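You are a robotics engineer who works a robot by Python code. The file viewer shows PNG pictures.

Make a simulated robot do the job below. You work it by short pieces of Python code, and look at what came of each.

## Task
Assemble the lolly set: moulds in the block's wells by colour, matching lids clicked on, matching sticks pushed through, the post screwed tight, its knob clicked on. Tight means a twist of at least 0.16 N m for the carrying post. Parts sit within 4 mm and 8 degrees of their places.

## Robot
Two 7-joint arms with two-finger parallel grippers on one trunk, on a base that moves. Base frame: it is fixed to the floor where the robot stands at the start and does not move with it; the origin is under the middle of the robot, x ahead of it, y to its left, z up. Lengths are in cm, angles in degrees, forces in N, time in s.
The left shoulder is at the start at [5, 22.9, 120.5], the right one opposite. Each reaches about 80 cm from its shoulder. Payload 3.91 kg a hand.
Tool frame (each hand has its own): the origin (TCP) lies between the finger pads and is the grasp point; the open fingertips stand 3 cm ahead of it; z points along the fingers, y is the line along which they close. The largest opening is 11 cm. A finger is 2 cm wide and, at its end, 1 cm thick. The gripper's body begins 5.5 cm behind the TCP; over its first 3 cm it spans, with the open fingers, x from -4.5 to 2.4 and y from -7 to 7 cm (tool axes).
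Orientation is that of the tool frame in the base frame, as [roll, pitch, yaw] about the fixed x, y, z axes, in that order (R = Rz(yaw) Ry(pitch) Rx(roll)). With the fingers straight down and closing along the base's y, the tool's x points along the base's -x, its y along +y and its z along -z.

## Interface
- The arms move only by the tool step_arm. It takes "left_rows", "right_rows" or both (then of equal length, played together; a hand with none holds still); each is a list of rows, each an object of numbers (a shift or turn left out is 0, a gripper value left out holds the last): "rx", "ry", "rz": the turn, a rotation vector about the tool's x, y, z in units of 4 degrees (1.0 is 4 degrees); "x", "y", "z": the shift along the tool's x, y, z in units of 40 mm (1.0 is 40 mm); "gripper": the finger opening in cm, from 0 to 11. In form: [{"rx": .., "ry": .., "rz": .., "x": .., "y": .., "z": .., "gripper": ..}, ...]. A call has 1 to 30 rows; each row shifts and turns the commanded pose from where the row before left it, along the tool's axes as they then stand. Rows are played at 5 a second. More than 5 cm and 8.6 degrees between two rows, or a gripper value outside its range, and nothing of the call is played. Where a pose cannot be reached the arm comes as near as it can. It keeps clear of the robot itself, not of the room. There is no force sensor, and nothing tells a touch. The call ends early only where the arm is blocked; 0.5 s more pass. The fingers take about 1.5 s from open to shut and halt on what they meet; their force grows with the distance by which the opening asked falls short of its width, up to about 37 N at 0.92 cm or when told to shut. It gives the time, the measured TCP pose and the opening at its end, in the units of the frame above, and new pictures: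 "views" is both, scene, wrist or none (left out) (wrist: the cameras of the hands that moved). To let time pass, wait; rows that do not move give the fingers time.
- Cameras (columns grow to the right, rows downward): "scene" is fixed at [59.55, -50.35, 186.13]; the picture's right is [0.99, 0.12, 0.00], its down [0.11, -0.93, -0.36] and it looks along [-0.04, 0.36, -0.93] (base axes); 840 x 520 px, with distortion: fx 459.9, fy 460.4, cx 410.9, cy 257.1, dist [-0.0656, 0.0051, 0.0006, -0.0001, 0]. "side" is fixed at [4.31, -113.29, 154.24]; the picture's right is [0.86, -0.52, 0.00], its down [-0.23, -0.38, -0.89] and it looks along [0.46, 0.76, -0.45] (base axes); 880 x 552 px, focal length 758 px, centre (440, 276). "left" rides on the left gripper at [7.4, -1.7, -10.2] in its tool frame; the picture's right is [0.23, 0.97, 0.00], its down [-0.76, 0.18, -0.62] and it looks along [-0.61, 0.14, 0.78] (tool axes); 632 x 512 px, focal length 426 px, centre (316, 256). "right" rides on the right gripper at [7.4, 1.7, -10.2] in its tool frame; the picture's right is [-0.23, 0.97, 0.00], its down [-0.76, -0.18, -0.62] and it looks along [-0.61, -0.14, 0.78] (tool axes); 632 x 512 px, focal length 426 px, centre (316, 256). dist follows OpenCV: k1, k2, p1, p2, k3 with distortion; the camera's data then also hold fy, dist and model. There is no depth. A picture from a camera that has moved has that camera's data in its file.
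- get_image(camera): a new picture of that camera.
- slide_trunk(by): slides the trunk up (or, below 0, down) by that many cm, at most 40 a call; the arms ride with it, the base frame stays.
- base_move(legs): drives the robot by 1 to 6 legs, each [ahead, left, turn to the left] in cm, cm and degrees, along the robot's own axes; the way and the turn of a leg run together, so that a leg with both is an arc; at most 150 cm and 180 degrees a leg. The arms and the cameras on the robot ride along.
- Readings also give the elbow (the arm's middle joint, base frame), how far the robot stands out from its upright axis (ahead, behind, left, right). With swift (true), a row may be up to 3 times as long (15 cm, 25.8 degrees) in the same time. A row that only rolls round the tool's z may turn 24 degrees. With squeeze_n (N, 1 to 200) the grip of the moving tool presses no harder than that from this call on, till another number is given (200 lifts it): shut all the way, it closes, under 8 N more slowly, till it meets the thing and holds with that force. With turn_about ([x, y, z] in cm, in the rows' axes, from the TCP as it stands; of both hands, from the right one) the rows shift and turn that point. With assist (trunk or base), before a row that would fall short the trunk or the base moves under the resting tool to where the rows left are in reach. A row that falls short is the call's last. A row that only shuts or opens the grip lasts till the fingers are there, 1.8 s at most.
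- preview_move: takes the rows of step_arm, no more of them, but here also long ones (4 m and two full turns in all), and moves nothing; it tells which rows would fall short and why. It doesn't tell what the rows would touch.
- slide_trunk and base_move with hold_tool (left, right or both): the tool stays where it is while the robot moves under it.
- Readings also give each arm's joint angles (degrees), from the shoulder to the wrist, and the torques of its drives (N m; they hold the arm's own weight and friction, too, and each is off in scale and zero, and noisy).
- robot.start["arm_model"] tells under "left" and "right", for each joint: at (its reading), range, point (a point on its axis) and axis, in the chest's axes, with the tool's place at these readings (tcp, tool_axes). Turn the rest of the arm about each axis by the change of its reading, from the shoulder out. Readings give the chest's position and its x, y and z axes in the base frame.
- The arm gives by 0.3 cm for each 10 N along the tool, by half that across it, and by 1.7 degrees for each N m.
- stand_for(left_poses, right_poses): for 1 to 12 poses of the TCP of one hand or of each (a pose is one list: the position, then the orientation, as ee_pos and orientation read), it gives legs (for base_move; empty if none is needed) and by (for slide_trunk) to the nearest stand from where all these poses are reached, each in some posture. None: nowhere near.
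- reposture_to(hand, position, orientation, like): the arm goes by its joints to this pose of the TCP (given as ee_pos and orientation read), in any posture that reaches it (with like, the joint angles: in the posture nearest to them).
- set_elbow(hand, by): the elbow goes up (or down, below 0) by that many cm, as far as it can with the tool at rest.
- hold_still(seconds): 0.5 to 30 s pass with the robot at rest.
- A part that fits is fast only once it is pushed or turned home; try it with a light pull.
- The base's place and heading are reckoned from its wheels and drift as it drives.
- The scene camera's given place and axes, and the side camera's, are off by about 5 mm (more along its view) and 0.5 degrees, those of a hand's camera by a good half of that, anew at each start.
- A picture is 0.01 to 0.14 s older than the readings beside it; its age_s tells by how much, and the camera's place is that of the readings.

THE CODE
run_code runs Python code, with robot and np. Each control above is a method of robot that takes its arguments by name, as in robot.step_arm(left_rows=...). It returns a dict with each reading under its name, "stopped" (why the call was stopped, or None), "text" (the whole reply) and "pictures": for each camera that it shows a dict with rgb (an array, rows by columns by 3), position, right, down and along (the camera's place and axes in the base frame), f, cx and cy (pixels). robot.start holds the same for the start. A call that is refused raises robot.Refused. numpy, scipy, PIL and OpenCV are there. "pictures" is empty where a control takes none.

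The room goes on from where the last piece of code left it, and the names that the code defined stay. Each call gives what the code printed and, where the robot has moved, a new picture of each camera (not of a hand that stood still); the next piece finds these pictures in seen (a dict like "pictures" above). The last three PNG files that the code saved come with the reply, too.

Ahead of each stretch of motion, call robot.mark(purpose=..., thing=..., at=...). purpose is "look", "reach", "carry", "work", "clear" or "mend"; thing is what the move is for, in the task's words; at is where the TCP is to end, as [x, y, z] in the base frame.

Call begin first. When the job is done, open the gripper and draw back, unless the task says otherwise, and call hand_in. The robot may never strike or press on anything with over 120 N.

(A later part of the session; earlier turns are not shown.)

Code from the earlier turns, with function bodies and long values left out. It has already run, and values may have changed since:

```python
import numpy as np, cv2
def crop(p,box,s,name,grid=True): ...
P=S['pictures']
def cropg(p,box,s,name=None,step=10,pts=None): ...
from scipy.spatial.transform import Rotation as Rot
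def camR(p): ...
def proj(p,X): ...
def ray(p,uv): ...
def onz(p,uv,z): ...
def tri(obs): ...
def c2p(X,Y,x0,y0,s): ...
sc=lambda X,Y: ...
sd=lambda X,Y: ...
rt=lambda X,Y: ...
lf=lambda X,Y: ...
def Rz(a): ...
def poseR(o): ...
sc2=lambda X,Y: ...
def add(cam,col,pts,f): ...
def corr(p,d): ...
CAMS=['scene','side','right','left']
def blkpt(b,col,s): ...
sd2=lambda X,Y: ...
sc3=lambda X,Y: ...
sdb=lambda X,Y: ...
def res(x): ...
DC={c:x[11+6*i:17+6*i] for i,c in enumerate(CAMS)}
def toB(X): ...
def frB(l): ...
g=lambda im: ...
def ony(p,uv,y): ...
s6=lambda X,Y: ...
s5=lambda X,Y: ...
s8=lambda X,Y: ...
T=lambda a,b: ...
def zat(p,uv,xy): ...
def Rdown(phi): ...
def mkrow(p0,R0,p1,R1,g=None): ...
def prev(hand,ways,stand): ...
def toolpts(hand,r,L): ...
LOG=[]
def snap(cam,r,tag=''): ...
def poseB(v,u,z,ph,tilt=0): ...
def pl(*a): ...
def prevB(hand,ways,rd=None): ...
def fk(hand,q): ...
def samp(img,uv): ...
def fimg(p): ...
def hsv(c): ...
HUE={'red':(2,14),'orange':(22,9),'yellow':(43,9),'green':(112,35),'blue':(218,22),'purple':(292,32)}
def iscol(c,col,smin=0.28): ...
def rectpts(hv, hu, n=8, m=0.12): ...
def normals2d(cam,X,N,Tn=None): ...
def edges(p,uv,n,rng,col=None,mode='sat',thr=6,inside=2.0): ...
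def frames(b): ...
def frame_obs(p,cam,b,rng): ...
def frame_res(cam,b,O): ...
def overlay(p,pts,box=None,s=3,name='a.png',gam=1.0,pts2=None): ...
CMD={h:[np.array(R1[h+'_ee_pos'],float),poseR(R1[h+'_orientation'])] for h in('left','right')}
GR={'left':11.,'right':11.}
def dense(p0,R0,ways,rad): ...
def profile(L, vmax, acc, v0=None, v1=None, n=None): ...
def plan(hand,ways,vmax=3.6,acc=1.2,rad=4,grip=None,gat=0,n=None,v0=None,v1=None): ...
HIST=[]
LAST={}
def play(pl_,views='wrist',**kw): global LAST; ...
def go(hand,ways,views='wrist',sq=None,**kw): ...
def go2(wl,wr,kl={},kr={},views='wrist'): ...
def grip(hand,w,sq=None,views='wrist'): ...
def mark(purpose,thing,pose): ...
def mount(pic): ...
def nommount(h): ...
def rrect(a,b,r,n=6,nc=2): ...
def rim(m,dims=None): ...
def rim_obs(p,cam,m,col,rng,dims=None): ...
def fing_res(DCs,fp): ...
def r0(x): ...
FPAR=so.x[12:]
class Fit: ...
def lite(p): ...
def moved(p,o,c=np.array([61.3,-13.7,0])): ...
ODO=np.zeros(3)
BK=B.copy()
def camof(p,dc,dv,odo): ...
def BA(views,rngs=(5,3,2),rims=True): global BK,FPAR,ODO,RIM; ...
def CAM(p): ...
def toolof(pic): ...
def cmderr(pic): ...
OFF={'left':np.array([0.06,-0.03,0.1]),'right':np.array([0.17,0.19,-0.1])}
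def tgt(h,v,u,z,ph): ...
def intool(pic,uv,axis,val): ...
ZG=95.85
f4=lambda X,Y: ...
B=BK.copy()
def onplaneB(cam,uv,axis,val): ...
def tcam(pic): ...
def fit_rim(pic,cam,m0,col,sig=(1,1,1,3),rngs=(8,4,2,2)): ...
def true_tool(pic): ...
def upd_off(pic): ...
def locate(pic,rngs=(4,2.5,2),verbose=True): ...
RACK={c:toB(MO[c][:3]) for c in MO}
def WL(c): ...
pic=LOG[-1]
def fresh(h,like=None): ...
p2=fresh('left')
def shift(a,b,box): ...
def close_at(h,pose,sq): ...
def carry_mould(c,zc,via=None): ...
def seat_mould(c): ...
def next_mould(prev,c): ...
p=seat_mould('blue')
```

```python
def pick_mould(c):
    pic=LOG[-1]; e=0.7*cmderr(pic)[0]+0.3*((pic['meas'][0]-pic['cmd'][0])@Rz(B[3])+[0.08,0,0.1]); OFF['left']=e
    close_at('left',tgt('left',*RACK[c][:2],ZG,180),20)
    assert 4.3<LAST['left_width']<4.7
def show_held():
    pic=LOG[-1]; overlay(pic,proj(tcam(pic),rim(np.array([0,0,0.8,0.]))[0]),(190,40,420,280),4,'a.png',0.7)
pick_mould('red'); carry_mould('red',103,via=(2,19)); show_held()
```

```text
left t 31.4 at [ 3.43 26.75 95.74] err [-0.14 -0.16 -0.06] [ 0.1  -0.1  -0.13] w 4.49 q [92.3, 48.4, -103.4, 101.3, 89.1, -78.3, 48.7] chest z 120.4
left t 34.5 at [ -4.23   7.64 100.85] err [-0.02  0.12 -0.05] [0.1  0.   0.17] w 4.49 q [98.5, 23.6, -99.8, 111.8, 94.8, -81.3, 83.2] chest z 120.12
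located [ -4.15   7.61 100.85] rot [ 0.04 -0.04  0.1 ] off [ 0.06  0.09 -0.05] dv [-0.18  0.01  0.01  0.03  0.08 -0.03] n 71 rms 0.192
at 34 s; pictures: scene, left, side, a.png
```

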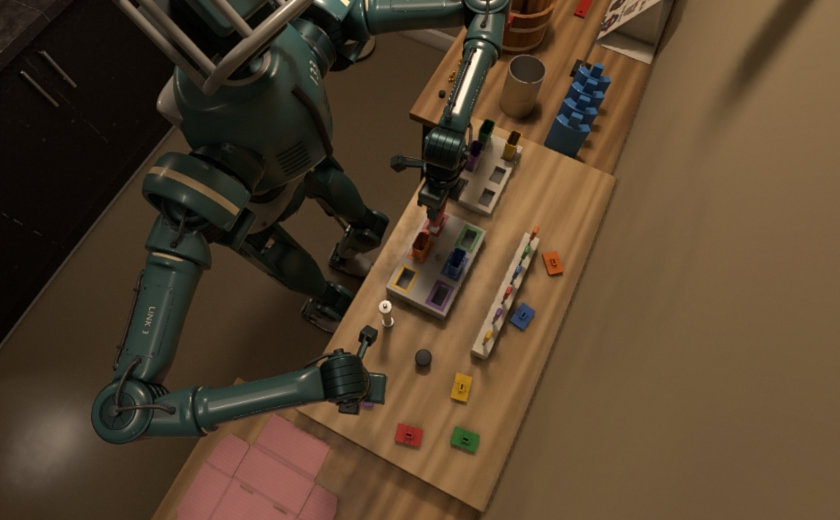

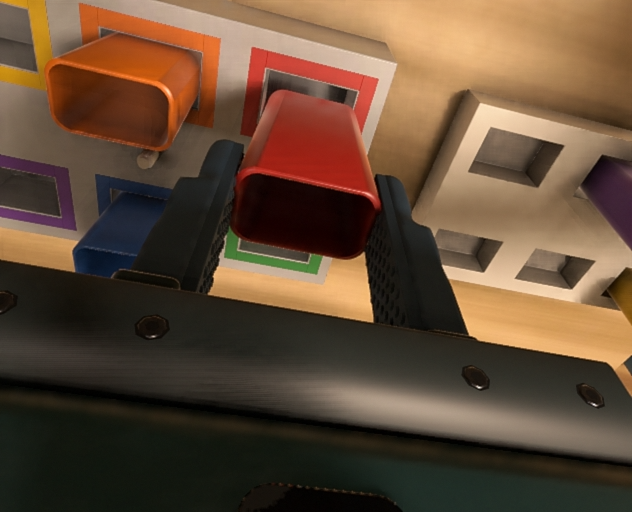

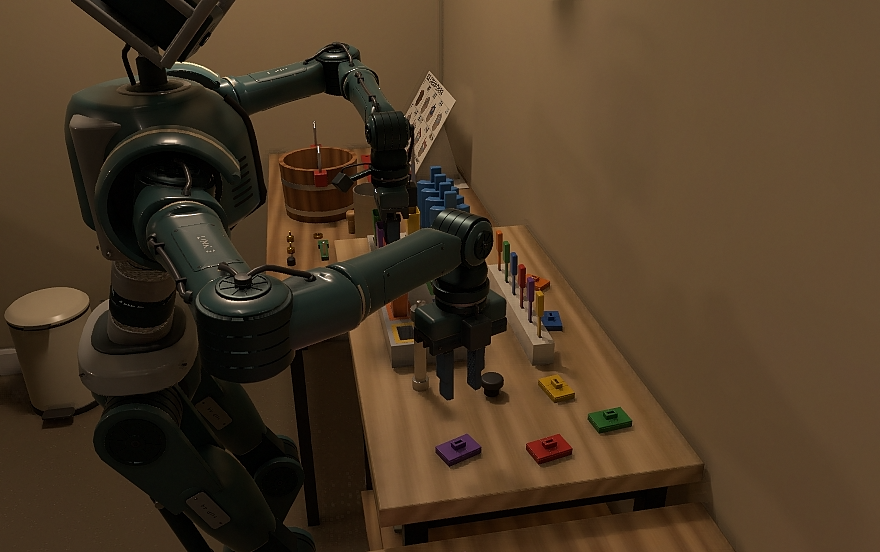

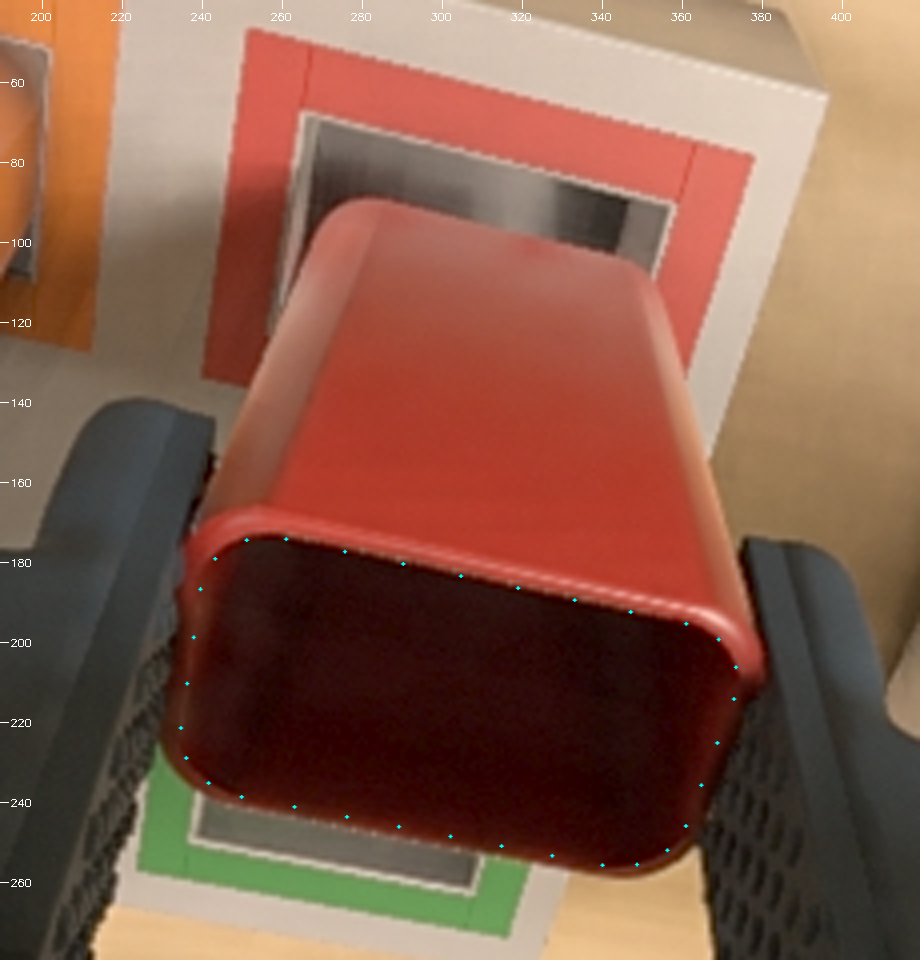

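```python
def next_mould(prev,c):
    v,u=RACK[c][:2]; w0=CMD['left'][0].copy(); w0[2]=102
    mark('clear',prev+' mould',(w0,))
    grip('left',5.4,views='none')
    OFF['left']=np.array([0.08,0.0,0.05])
    w=tgt('left',v,u,ZG,180); mark('reach',c+' mould',w)
    go('left',[(w0,CMD['left'][1]),tgt('left',v,u,102,180),w],vmax=3.4,acc=1.0,rad=2.6)
    print(toB(toolof(LOG[-1])[0]),RACK[c])
p=seat_mould('red')
assert p[2]<96.35
next_mould('red','purple'); pick_mould('purple'); carry_mould('purple',107); show_held()
```

```text
left t 35.9 at [-4.32  7.39 96.09] err [-0.07  0.    0.34] [ 0.2  -0.1  -0.03] w 4.49 q [93.4, 22.5, -103.4, 110.6, 88.6, -77.8, 83.9] chest z 120.22
located [-4.15  7.4  96.16] rot [ 0.13 -0.17  0.05] off [0.1  0.01 0.41] dv [ 0.01 -0.13  0.05 -0.    0.02 -0.05] n 54 rms 0.186
torque [9.53, -1.62, 4.35, -1.68, -0.21, 0.58, -0.05]
left t 36.6 at [-4.23  7.35 95.63] err [ 0.03 -0.03 -0.12] [ 0.3   0.1  -0.03] w 5.39 q [93.1, 22.3, -103.6, 110.5, 88.4, -77.6, 83.9] chest z 120.19
left t 39.7 at [-3.59 26.99 95.72] err [-0.01  0.04 -0.08] [ 0.2  -0.   -0.13] w 5.39 q [95.1, 57.1, -106.7, 118.2, 86.4, -77.8, 56.9] chest z 120.27
[-3.58 26.99 95.91] [-3.5  26.95 95.05]
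left t 40.8 at [-3.45 26.97 95.8 ] err [0.07 0.06 0.03] [ 0.1  -0.   -0.03] w 4.48 q [95.0, 56.9, -106.7, 117.9, 86.4, -77.8, 56.8] chest z 120.27
left t 45.2 at [  4.07  -7.46 100.73] err [-0.1  -0.02 -0.17] [ 0.1  -0.   -0.03] w 4.48 q [95.6, -7.7, -98.9, 68.9, 98.6, -83.1, 71.5] chest z 120.44
located [  4.19  -7.43 100.82] rot [ 0.1  -0.06  0.02] off [ 0.02  0.01 -0.08] dv [ 0.    0.05 -0.04  0.01 -0.02  0.06] n 60 rms 0.20400000000000001
at 45 s; pictures: scene, left, side, a.png
```

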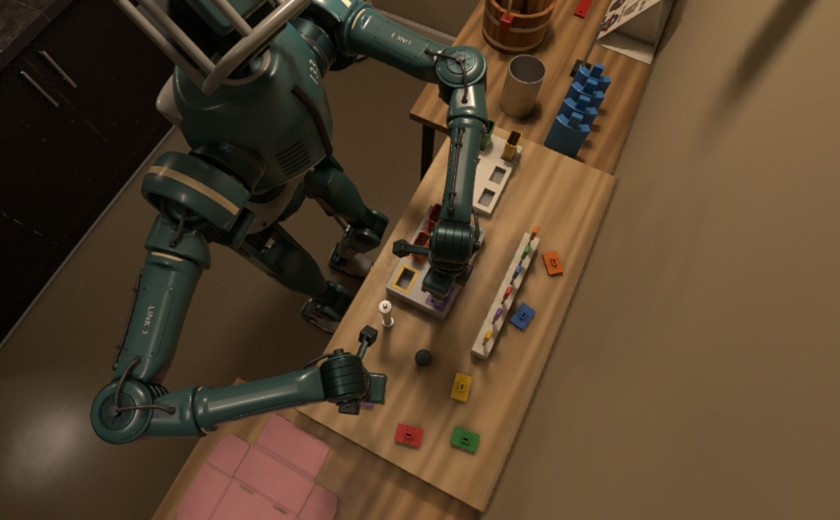

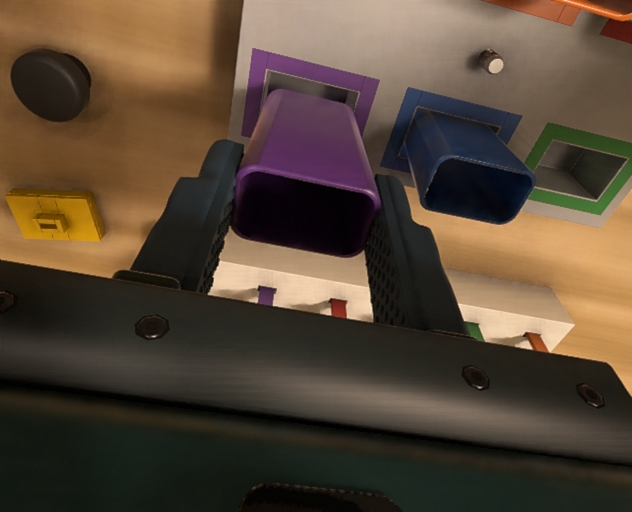

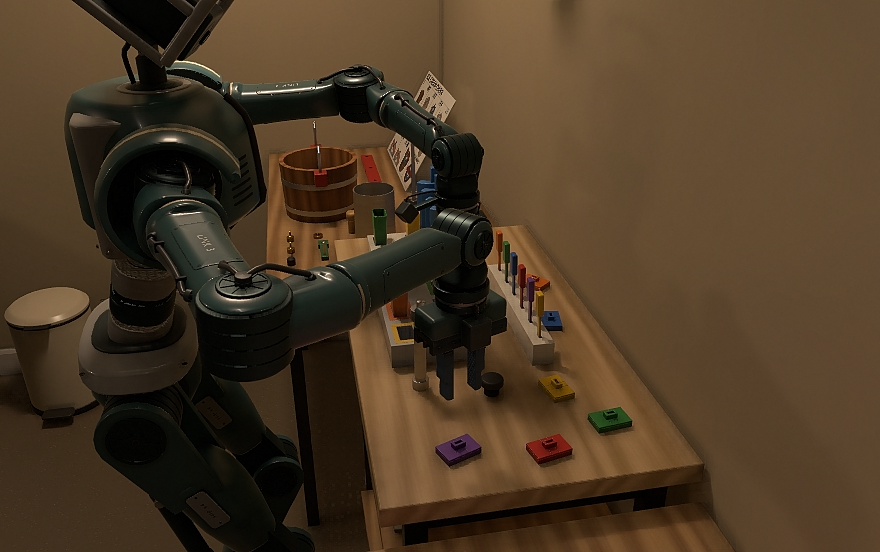

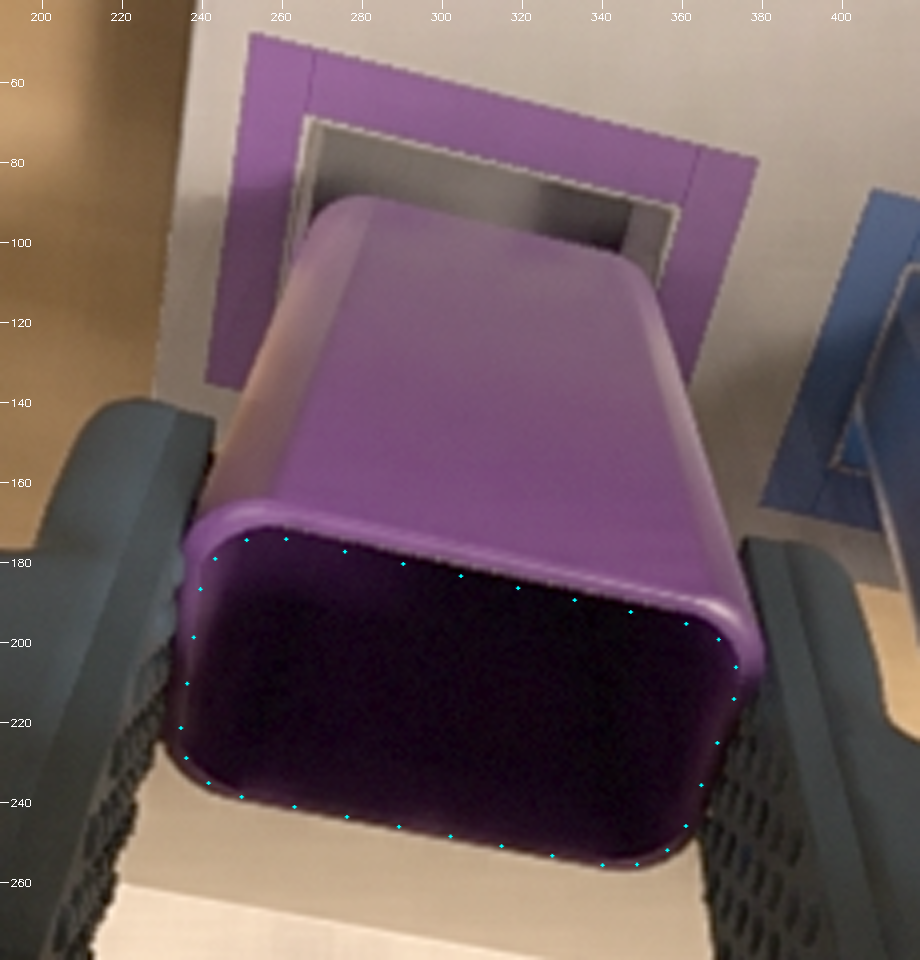

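```python
def seat_mould(c,dv=0):
    upd_off(LOG[-1]); OFF['left'][2]=0.05; v,u=WL(c); v+=dv
    r=go('left',[tgt('left',v,u,100.1,180),tgt('left',v,u,95.85,180)],vmax=1.3,acc=0.55,rad=0.5)
    p,R=locate(LOG[-1]); print('torque',r['left_joint torques']); return toB(p)
p=seat_mould('purple',0.08)
assert p[2]<96.4
next_mould('purple','yellow'); pick_mould('yellow'); carry_mould('yellow',107); show_held()
```

```text
left t 46.6 at [ 4.23 -7.5  95.97] err [-0.02 -0.01  0.17] [ 0.1  -0.   -0.03] w 4.48 q [90.5, -8.8, -102.3, 67.0, 95.4, -78.9, 71.1] chest z 120.85
located [ 4.28 -7.54 96.18] rot [ 0.09 -0.04  0.09] off [ 0.03 -0.05  0.38] dv [-0.02  0.05  0.    0.01 -0.02  0.06] n 42 rms 0.20400000000000001
torque [11.81, -1.19, 3.97, -1.95, -0.2, 0.26, 0.0]
left t 47.2 at [ 4.17 -7.6  95.78] err [-0.08 -0.11 -0.02] [ 0.1   0.1  -0.03] w 5.35 q [90.3, -8.9, -102.5, 66.9, 95.2, -78.7, 71.2] chest z 120.82
left t 51.7 at [ 3.63 33.79 95.82] err [ 0.21 -0.14  0.02] [ 0.2  -0.   -0.03] w 5.35 q [94.5, 55.9, -106.2, 98.2, 90.7, -77.5, 37.8] chest z 120.5
[ 3.57 33.76 96.  ] [ 3.5  33.93 95.05]
left t 52.8 at [ 3.52 33.88 95.72] err [ 0.21 -0.2   0.05] [ 0.2  -0.   -0.03] w 4.48 q [94.5, 56.3, -106.2, 98.3, 90.6, -77.4, 37.5] chest z 120.5
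left t 57.6 at [ -4.17  -7.63 100.93] err [ 0.04 -0.19  0.03] [ 0.1  -0.   -0.03] w 4.47 q [100.3, -4.9, -101.2, 89.0, 100.7, -78.5, 87.6] chest z 120.52
located [ -4.1   -7.58 101.03] rot [ 0.1  -0.01 -0.03] off [ 0.11 -0.14  0.13] dv [-0.02 -0.17  0.06 -0.09  0.07 -0.04] n 74 rms 0.192
at 58 s; pictures: scene, left, side, a.png
```

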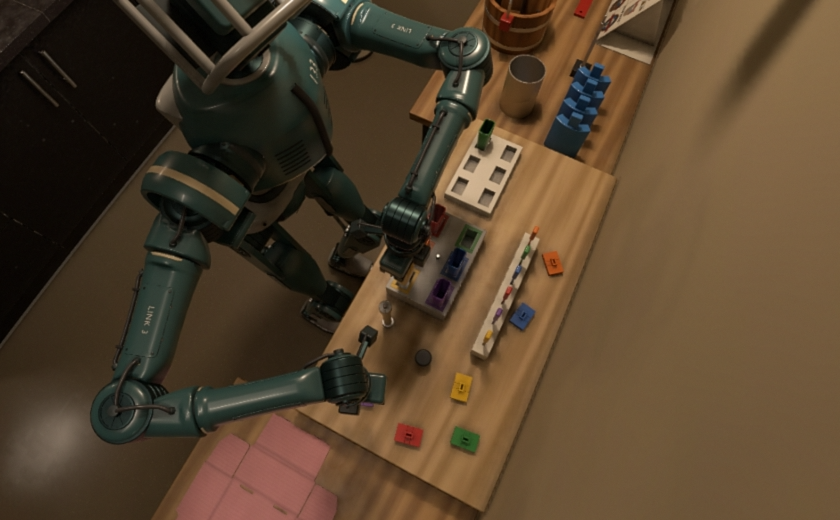

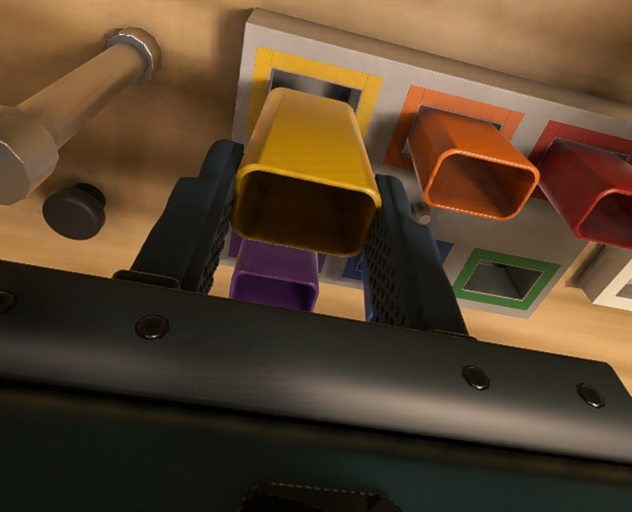

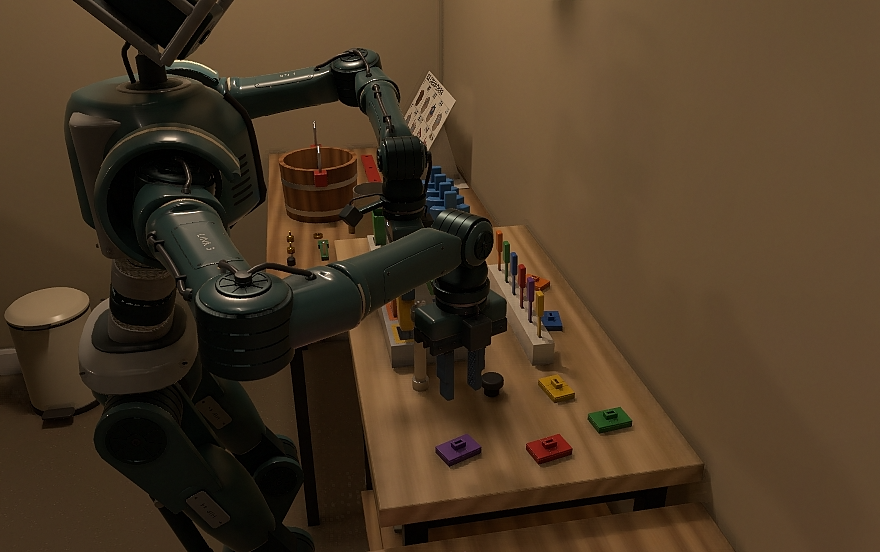

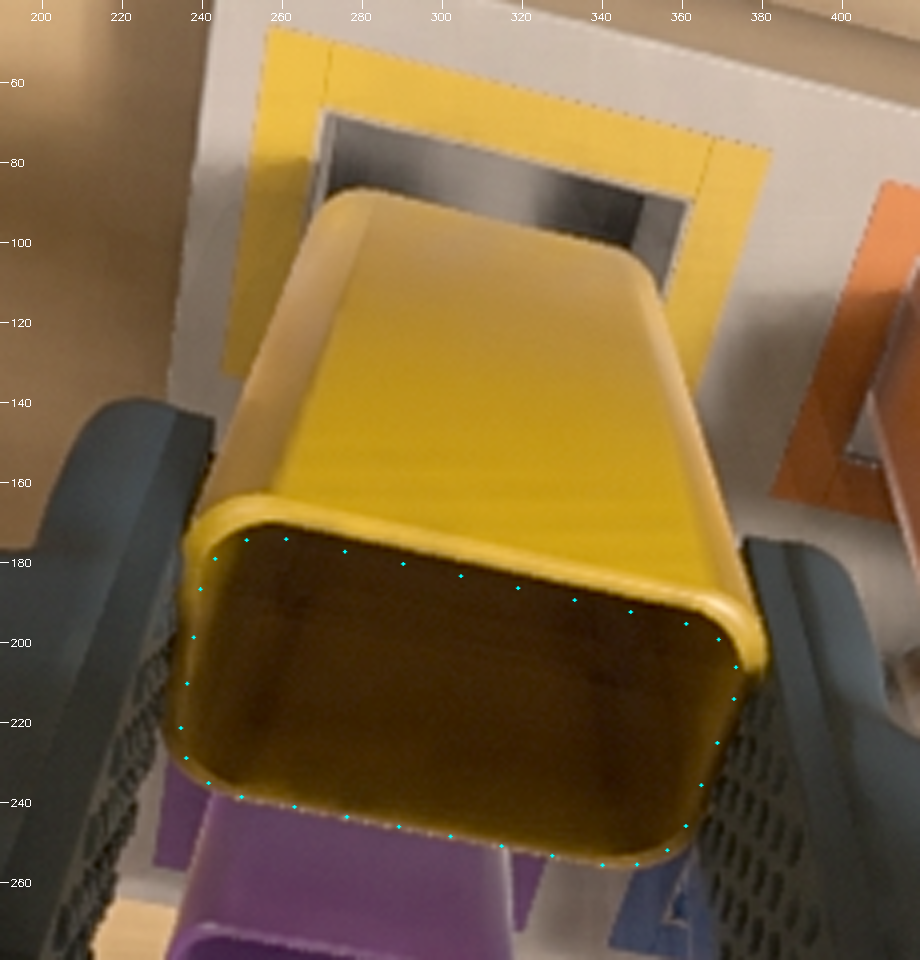

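```python
p=seat_mould('yellow',0.1)
assert p[2]<96.4
next_mould('yellow','green'); pick_mould('green'); carry_mould('green',103,via=(3,15)); show_held()
```

```text
left t 59.1 at [-4.22 -7.55 96.11] err [-0.02 -0.22  0.31] [ 0.1   0.1  -0.03] w 4.47 q [95.2, -5.5, -105.1, 88.2, 96.0, -74.7, 88.0] chest z 120.58
located [-4.09 -7.42 96.16] rot [ 0.1   0.02 -0.01] off [ 0.11 -0.08  0.36] dv [-0.   -0.02 -0.02 -0.04  0.03  0.  ] n 58 rms 0.222
torque [9.22, -0.37, 2.54, -2.29, -0.38, -0.03, -0.09]
left t 59.8 at [-4.27 -7.24 95.75] err [-0.07  0.1  -0.05] [ 0.2   0.2  -0.03] w 5.37 q [94.9, -5.3, -105.5, 88.3, 95.7, -74.4, 88.0] chest z 120.52
left t 64.0 at [-3.34 33.75 95.77] err [ 0.24 -0.17 -0.03] [ 0.2   0.2  -0.03] w 5.37 q [100.9, 65.7, -113.7, 114.6, 88.4, -75.9, 44.1] chest z 120.39
[-3.22 33.71 95.95] [-3.5  33.93 95.05]
left t 65.0 at [-3.55 34.04 95.9 ] err [ 0.3  -0.1   0.18] [ 0.2   0.1  -0.03] w 4.48 q [101.0, 66.5, -113.7, 115.1, 88.2, -76.0, 43.8] chest z 120.39
left t 68.4 at [  4.22   7.66 101.08] err [0.05 0.14 0.18] [ 0.2   0.2  -0.03] w 4.48 q [100.8, 18.0, -104.5, 91.8, 100.3, -78.9, 67.3] chest z 120.4
located [  4.32   7.51 101.14] rot [0.16 0.18 0.02] off [ 0.15 -0.01  0.24] dv [-0.11 -0.01  0.02 -0.01  0.06  0.01] n 48 rms 0.156
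at 68 s; pictures: scene, left, side, a.png
```

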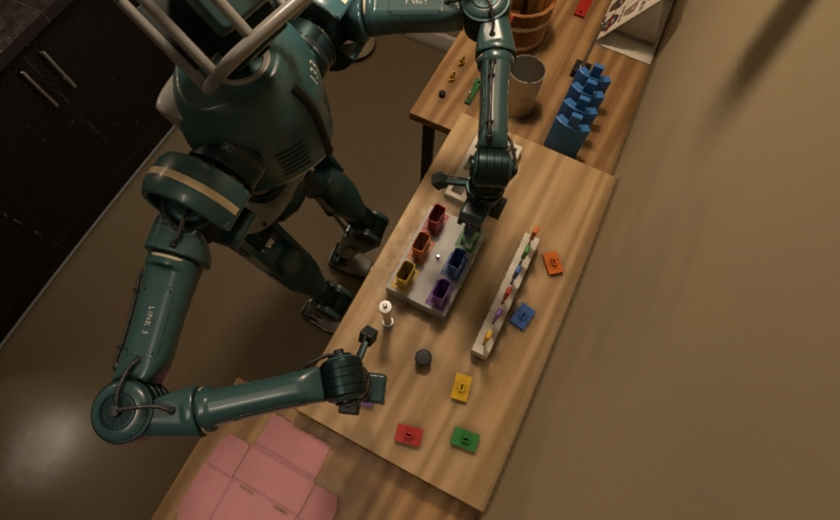

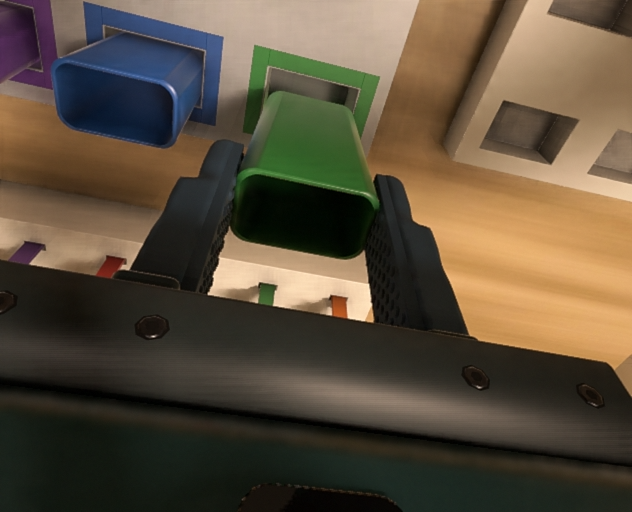

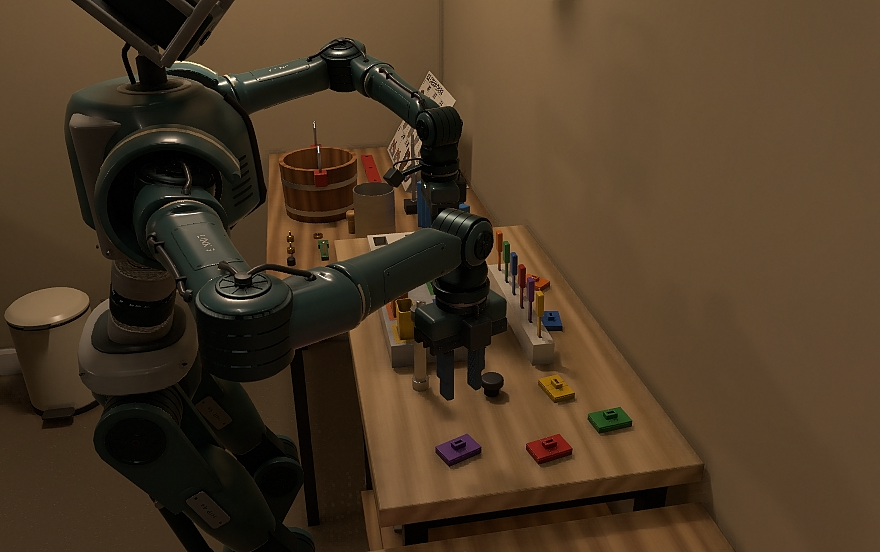

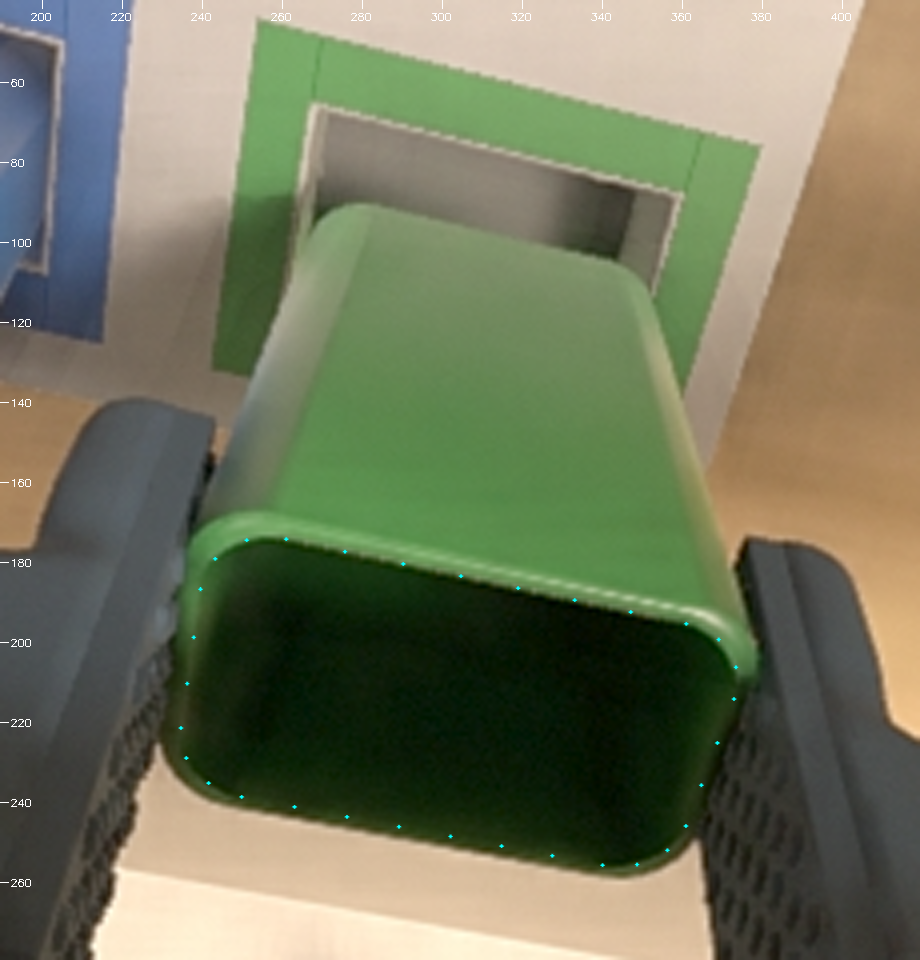

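```python
p=seat_mould('green',0.0)
pr=fresh('right'); print(toB(toolof(pr)[0]),toB(toolof(LOG[3])[0]),shift(LOG[3],pr,(240,40,380,150)))
cropg(pr,(245,50,380,160),9,'a.png',10)
cropg(pr,(450,125,580,215),9,'b.png',10)
```

```text
left t 69.9 at [ 4.26  7.42 96.03] err [ 0.22 -0.08  0.23] [ 0.2   0.3  -0.03] w 4.48 q [96.2, 16.9, -107.8, 90.8, 96.2, -74.2, 67.9] chest z 120.52
located [ 4.22  7.43 96.21] rot [ 0.13  0.25 -0.01] off [ 0.18 -0.07  0.41] dv [ 0.06  0.01  0.06  0.01 -0.02 -0.  ] n 31 rms 0.144
torque [11.55, 0.09, 4.18, -2.82, -0.55, 0.56, -0.12]
[ -0.88 -33.25  98.94] [ -0.9  -33.19  98.85] [ 0.25 -0.47]
at 70 s; pictures: scene, left, side, a.png, b.png
```

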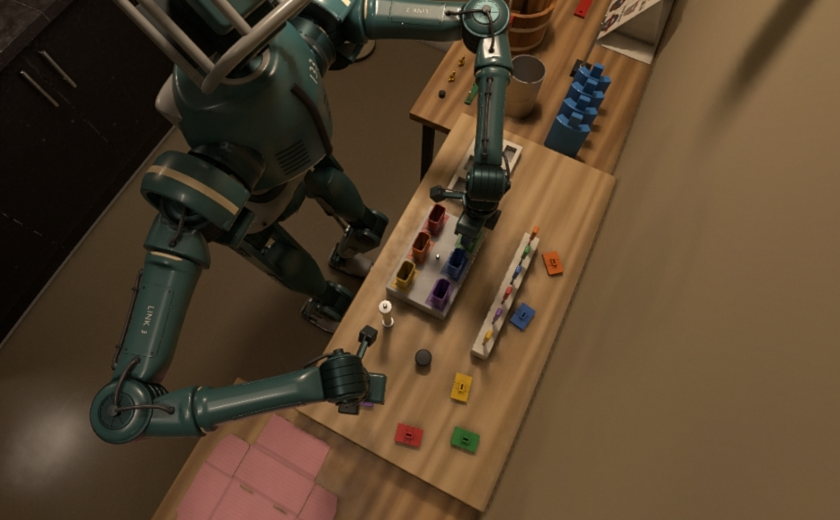

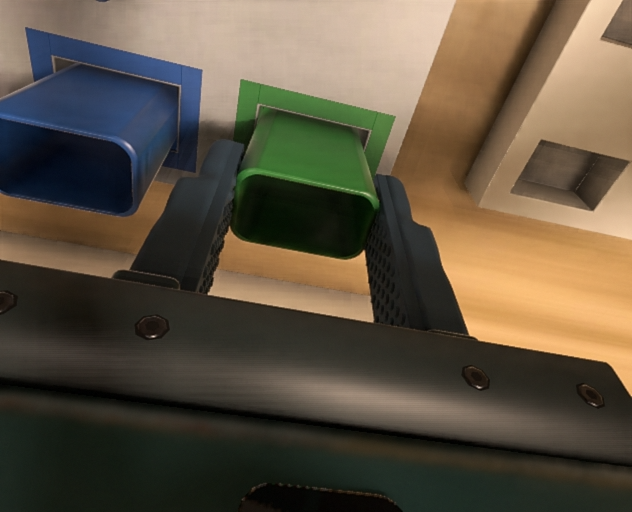

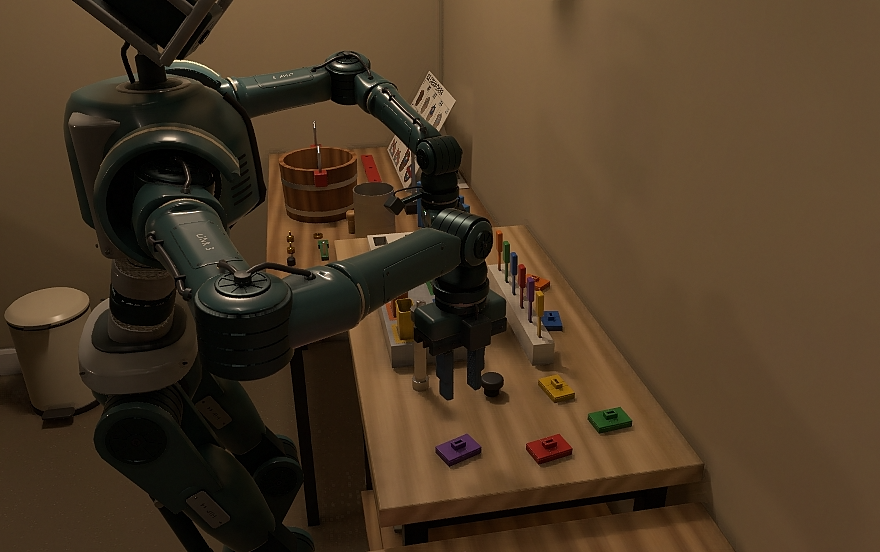

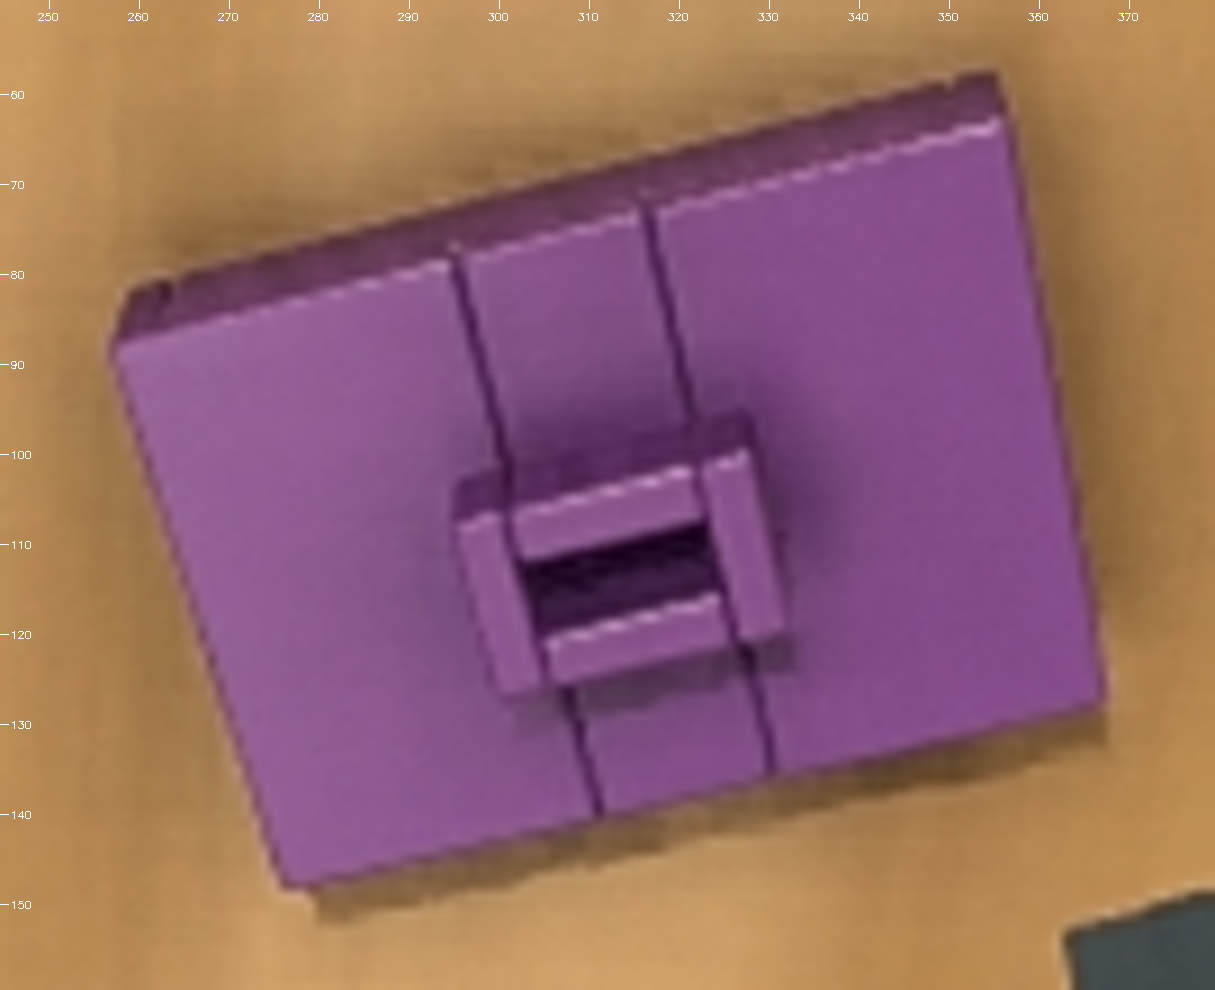

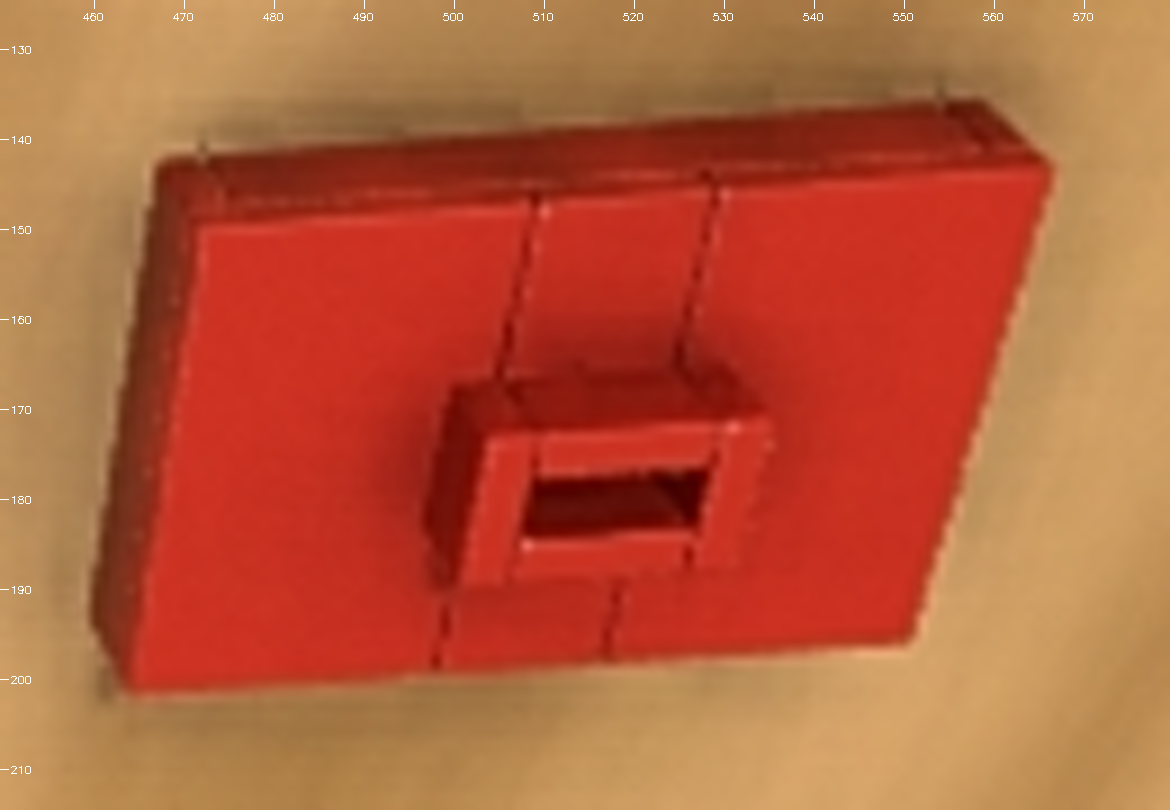

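```python
LD=np.array([1.75,2.65,0.9,0.52,0.85,0.75,0.23,0.55])  # a,b,thick,collar a,b,h,slot a,b
def lidR(m): return Rz(m[3]) if len(m)==4 else Rz(m[3])@Rot.from_rotvec(np.radians([m[4],m[5],0])).as_matrix()
def lid_model(m,d=None):
    d=LD if d is None else d; R=lidR(m); Xs=[];Ns=[];K=[]
    for k,(a,b,z,n) in enumerate([(d[0],d[1],0,10),(d[0],d[1],-d[2],10),(d[3],d[4],d[5],5),(d[6],d[7],d[5],4)]):
        X,N=rectpts(a,b,n,0.06 if k<2 else 0.16); X[:,2]=z; Xs.append(X);Ns.append(N);K+=[k]*len(X)
    return np.concatenate(Xs)@R.T+m[:3],np.concatenate(Ns)@R.T,np.array(K)
def finger_mask(pic,w=None):
    m=tcam(pic); w=(pic['w'] if w is None else w)/2+0.05; M=np.zeros((512,632),np.uint8)
    for s in(-1,1):
        for z0,z1,t in((3.05,0.2,1.1),(0.3,-5.5,1.5)):
            q=proj(m,[(x,s*(w+y),z) for x in(-1.08,1.08) for y in(-0.05,t) for z in(z0,z1)]); cv2.fillConvexPoly(M,cv2.convexHull(np.round(q).astype(np.int32)),1)
    q=proj(m,[(2.4,-9,-5.45),(2.4,9,-5.45)]); k=(q[1,1]-q[0,1])/(q[1,0]-q[0,0]); cv2.fillConvexPoly(M,np.array([(0,q[0,1]-k*q[0,0]),(631,q[0,1]+k*(631-q[0,0])),(631,511),(0,511)]).astype(np.int32),1)
    return cv2.dilate(M,np.ones((5,5),np.uint8))
def unmasked(pic,q):
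    if pic['hand'] not in('left','right'): return np.ones(len(q),bool)
    if 'mask' not in pic: pic['mask']=finger_mask(pic)
    i=np.clip(np.round(q).astype(int),0,[631,511]); return pic['mask'][i[:,1],i[:,0]]==0
def lid_obs(pic,cam,m,col,rng,kinds=(0,1,2,3)):
    X,N,K=lid_model(m); up=lidR(m)[:,2]
    if ((X-cam['position'])@cam['along']).min()<3: return None
    uv,n=normals2d(cam,X,N,np.cross(up,N)); view=cam['position']-X; view/=np.linalg.norm(view,axis=1)[:,None]; face=(view*N).sum(1)
    # how far the side face is spread in the picture
    sp=np.abs(((proj(cam,X+np.where(K==1,1,-1)[:,None]*up*0.8)-uv)*n).sum(1))
    q,ok=edges(pic,uv,n,rng,None,'abs',thr=4); q2,ok2=edges(pic,uv,n,min(rng,2),None,'abs',thr=4); q3,ok3=edges(pic,uv,n,min(rng,2),None,'up',thr=4)
    sil=((K==0)&(face<0))|((K==1)&(face>0))
    q=np.where(sil[:,None],q,np.where((K==3)[:,None],q3,q2)); ok=np.where(sil,ok,np.where(K==3,ok3,ok2))
    ok&=sil|((K==0)&(sp>4.5))|((K==2)&(rng<=2))|((K==3)&(rng<=2))
    ok&=np.isin(K,kinds)&unmasked(pic,uv)&unmasked(pic,q)
    h=hsv(samp(fimg(pic),q-1.5*n)); dh=np.abs((h[:,0]-HUE[col][0]+180)%360-180); ok&=(dh<HUE[col][1]+10)|(K==3)
    w=np.where(sil,1,0.6)
    return (np.where(ok)[0],q[ok],n[ok],w[ok]) if ok.sum()>=8 else None
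def lid_res(cam,m,o,d=None): return ((proj(cam,lid_model(m,d)[0][o[0]])-o[1])*o[2]).sum(1)*o[3]/0.5
LID={}
for c,(v,u,ph) in dict(purple=(-1.02,-33.47,111.6),red=(11.12,-35.67,103.5),green=(21.63,-31.29,98.2),yellow=(16.63,-22.39,191.6),blue=(22.27,-2.57,169.7),orange=(23.74,12.19,219)).items():
    LID[c]=np.r_[frB([v,u,87.1]),ph+B[3]]
def show_lids(pic,cols,name,box=None,s=3):
    cam=CAM(pic); overlay(pic,np.concatenate([proj(cam,lid_model(LID[c])[0]) for c in cols]),box,s,name)
show_lids(LOG[3],['purple','red'],'a.png');show_lids(LOG[1],['purple','yellow','green'],'b.png')
```

```text
at 70 s; pictures: a.png, b.png
```

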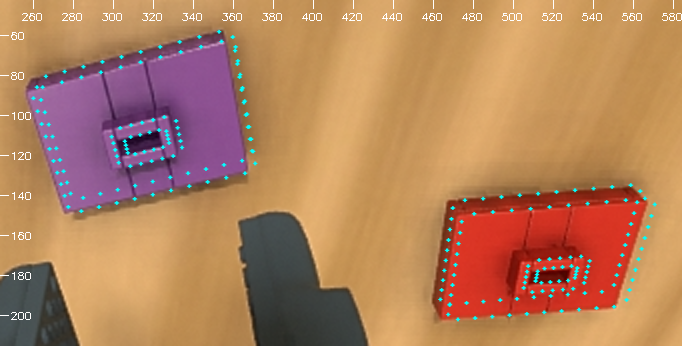

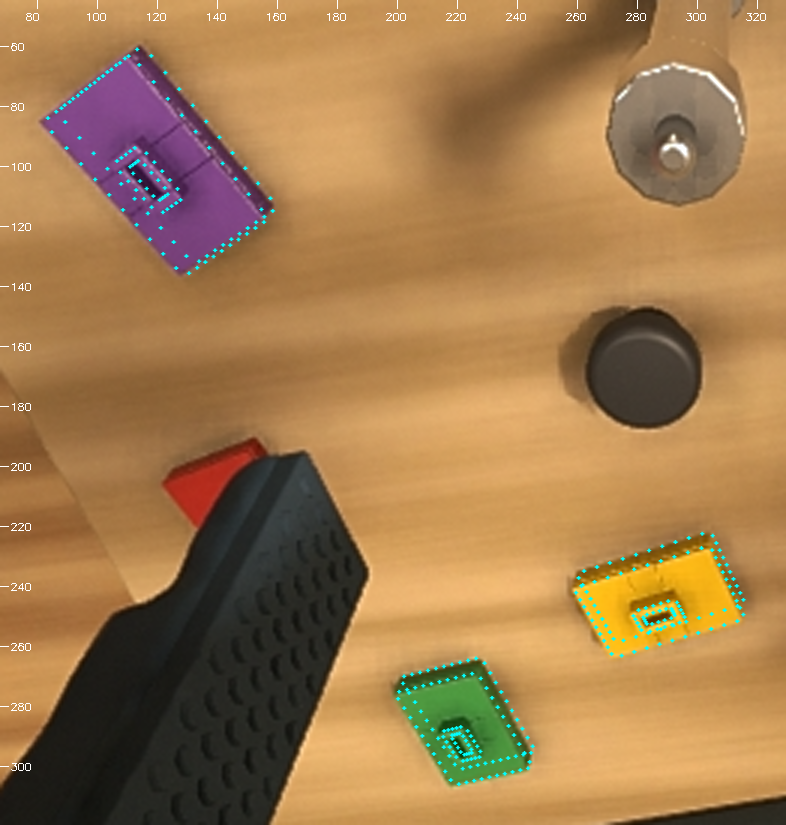

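```python
for c in CAMS: P[c]['w']=11.
ZL=np.array([87.1])
def BA2(views,rngs=(4,3,2,2)):
    global BK,ODO,FPAR,LD,ZL
    for rng in rngs:
        F=Fit(); F.add('b',BK,[2,2,2,2,1,1,1,1,.01,.01,.01]); F.add('odo',ODO,[.6,.6,.5],np.zeros(3)); F.add('fp',FPAR,[.1,.1,.05],[1,0,3]); F.add('ld',LD,[.1]*8); F.add('zl',ZL,[1.])
        for c in CAMS: F.add(c,DC[c],np.array([.35,.35,.5,.35,.35,.35])*(1 if c in('scene','side') else .65),np.zeros(6))
        for c in LID: F.add('l'+c,LID[c][[0,1,3]],[1,1,3])
        F.term(['left','right','fp'],lambda a,b,c:fing_res({'left':a,'right':b},c)/0.5)
        for i,p in enumerate(views):
            h=p['hand']; vn='v%d'%i; F.add(vn,p.get('dv',np.zeros(6)),[1e-3]*6 if h in('scene','side') else [.06,.06,.06,.06,.06,.06],np.zeros(6))
            cam=camof(p,DC[h],F.v[vn],ODO); O=frame_obs(p,cam,BK,2)
            F.term([h,vn,'odo','b'],lambda dc,dv,o,b,p=p,O=O:frame_res(camof(p,dc,dv,o),b,O)/0.6)
            for c in p.get('lids',[]):
                o=lid_obs(p,cam,LID[c],c,rng if h in('left','right') else 1.5,(0,1,2,3) if h in('left','right') else (0,1))
                if o: F.term([h,vn,'odo','l'+c,'zl','ld'],lambda dc,dv,od,l,z,d,p=p,o=o:lid_res(camof(p,dc,dv,od),np.r_[l[:2],z,l[2]],o,d)*(1 if p['hand'] in('left','right') else .6))
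        F.solve(3)
        BK=F.v['b'];ODO=F.v['odo'];FPAR=F.v['fp'];LD=F.v['ld'];ZL=F.v['zl']
        for c in CAMS: DC[c]=F.v[c]
        for c in LID: l=F.v['l'+c]; LID[c]=np.r_[l[:2],ZL,l[2]]
        for i,p in enumerate(views): p['dv']=F.v['v%d'%i]
    print('rms',np.sqrt(np.mean(np.concatenate(F.rs)**2)),'n',len(np.concatenate(F.rs)));print('block',BK,F.sd['b'][:4],toB(BK[:3]));print('odo',ODO,'fp',FPAR,'ld',LD,'zl',ZL,F.sd['zl'])
    for c in CAMS: print(c,DC[c],F.sd[c])
    return F
P['scene']['lids']=list(LID);P['side']['lids']=['purple','red','green','yellow'];P['right']['lids']=['purple']
LOG[1]['lids']=['purple','yellow','green'];LOG[3]['lids']=['purple','red'];pr['lids']=['purple','red'];pr['w']=3.2
for c in('purple','red'): LID[c][:2]+=Rz(B[3])[:2,:2]@[-0.12,0]
LV=[p for p in LOG if p['hand']=='left' and abs(toB(p['cmd'][0])[1])<14]
import time;t0=time.time()
F=BA2([P[c] for c in CAMS]+[LOG[1],LOG[2],LOG[3],pr]+LV); print(time.time()-t0)
for c in LID: print(c,toB(LID[c][:3]),LID[c][3]-B[3],F.sd['l'+c])
print(LOG[3]['dv'],pr['dv'],LOG[1]['dv'])
show_lids(pr,['purple','red'],'a.png')
```

```text
rms 0.4638311295967688 n 2448
block [ 61.21 -13.42  90.35 -20.01   4.18   7.47   2.13   3.03   7.12  11.11   4.13] [0.03 0.02 0.07 0.05] [-0.05  0.02 90.35]
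odo [-0.12  0.28  0.29] fp [0.98 0.09 3.02] ld [1.73 2.62 1.03 0.53 0.86 0.79 0.21 0.57] zl [87.18] [0.08]
scene [-0.18  0.33  0.18  0.21 -0.13  0.13] [0.29 0.27 0.14 0.15 0.16 0.1 ]
side [ 0.13  0.18 -0.16 -0.1   0.03 -0.23] [0.22 0.21 0.23 0.09 0.1  0.08]
right [-0.09  0.08 -0.65  0.22  0.41 -0.1 ] [0.02 0.04 0.06 0.08 0.07 0.05]
left [ 0.43  0.25 -0.17 -0.14  0.19  0.33] [0.01 0.03 0.06 0.05 0.04 0.04]
12.958149433135986
purple [ -1.13 -33.49  87.18] 111.26108461363576 [0.03 0.04 0.17]
red [ 11.01 -35.74  87.18] 102.36278373411308 [0.04 0.06 0.17]
green [ 21.6  -31.35  87.18] 96.55195205519254 [0.05 0.06 0.44]
yellow [ 16.57 -22.43  87.18] 190.58571013402383 [0.04 0.04 0.43]
blue [22.31 -2.27 87.18] 168.24551340026866 [0.08 0.07 1.5 ]
orange [23.8  12.47 87.18] 217.4957273705427 [0.09 0.08 1.45]
[ 0.07  0.03 -0.04  0.01 -0.01 -0.03] [ 0.02  0.   -0.04 -0.01 -0.    0.04] [-0.05  0.03  0.03  0.02  0.04 -0.06]
at 70 s; pictures: a.png
```

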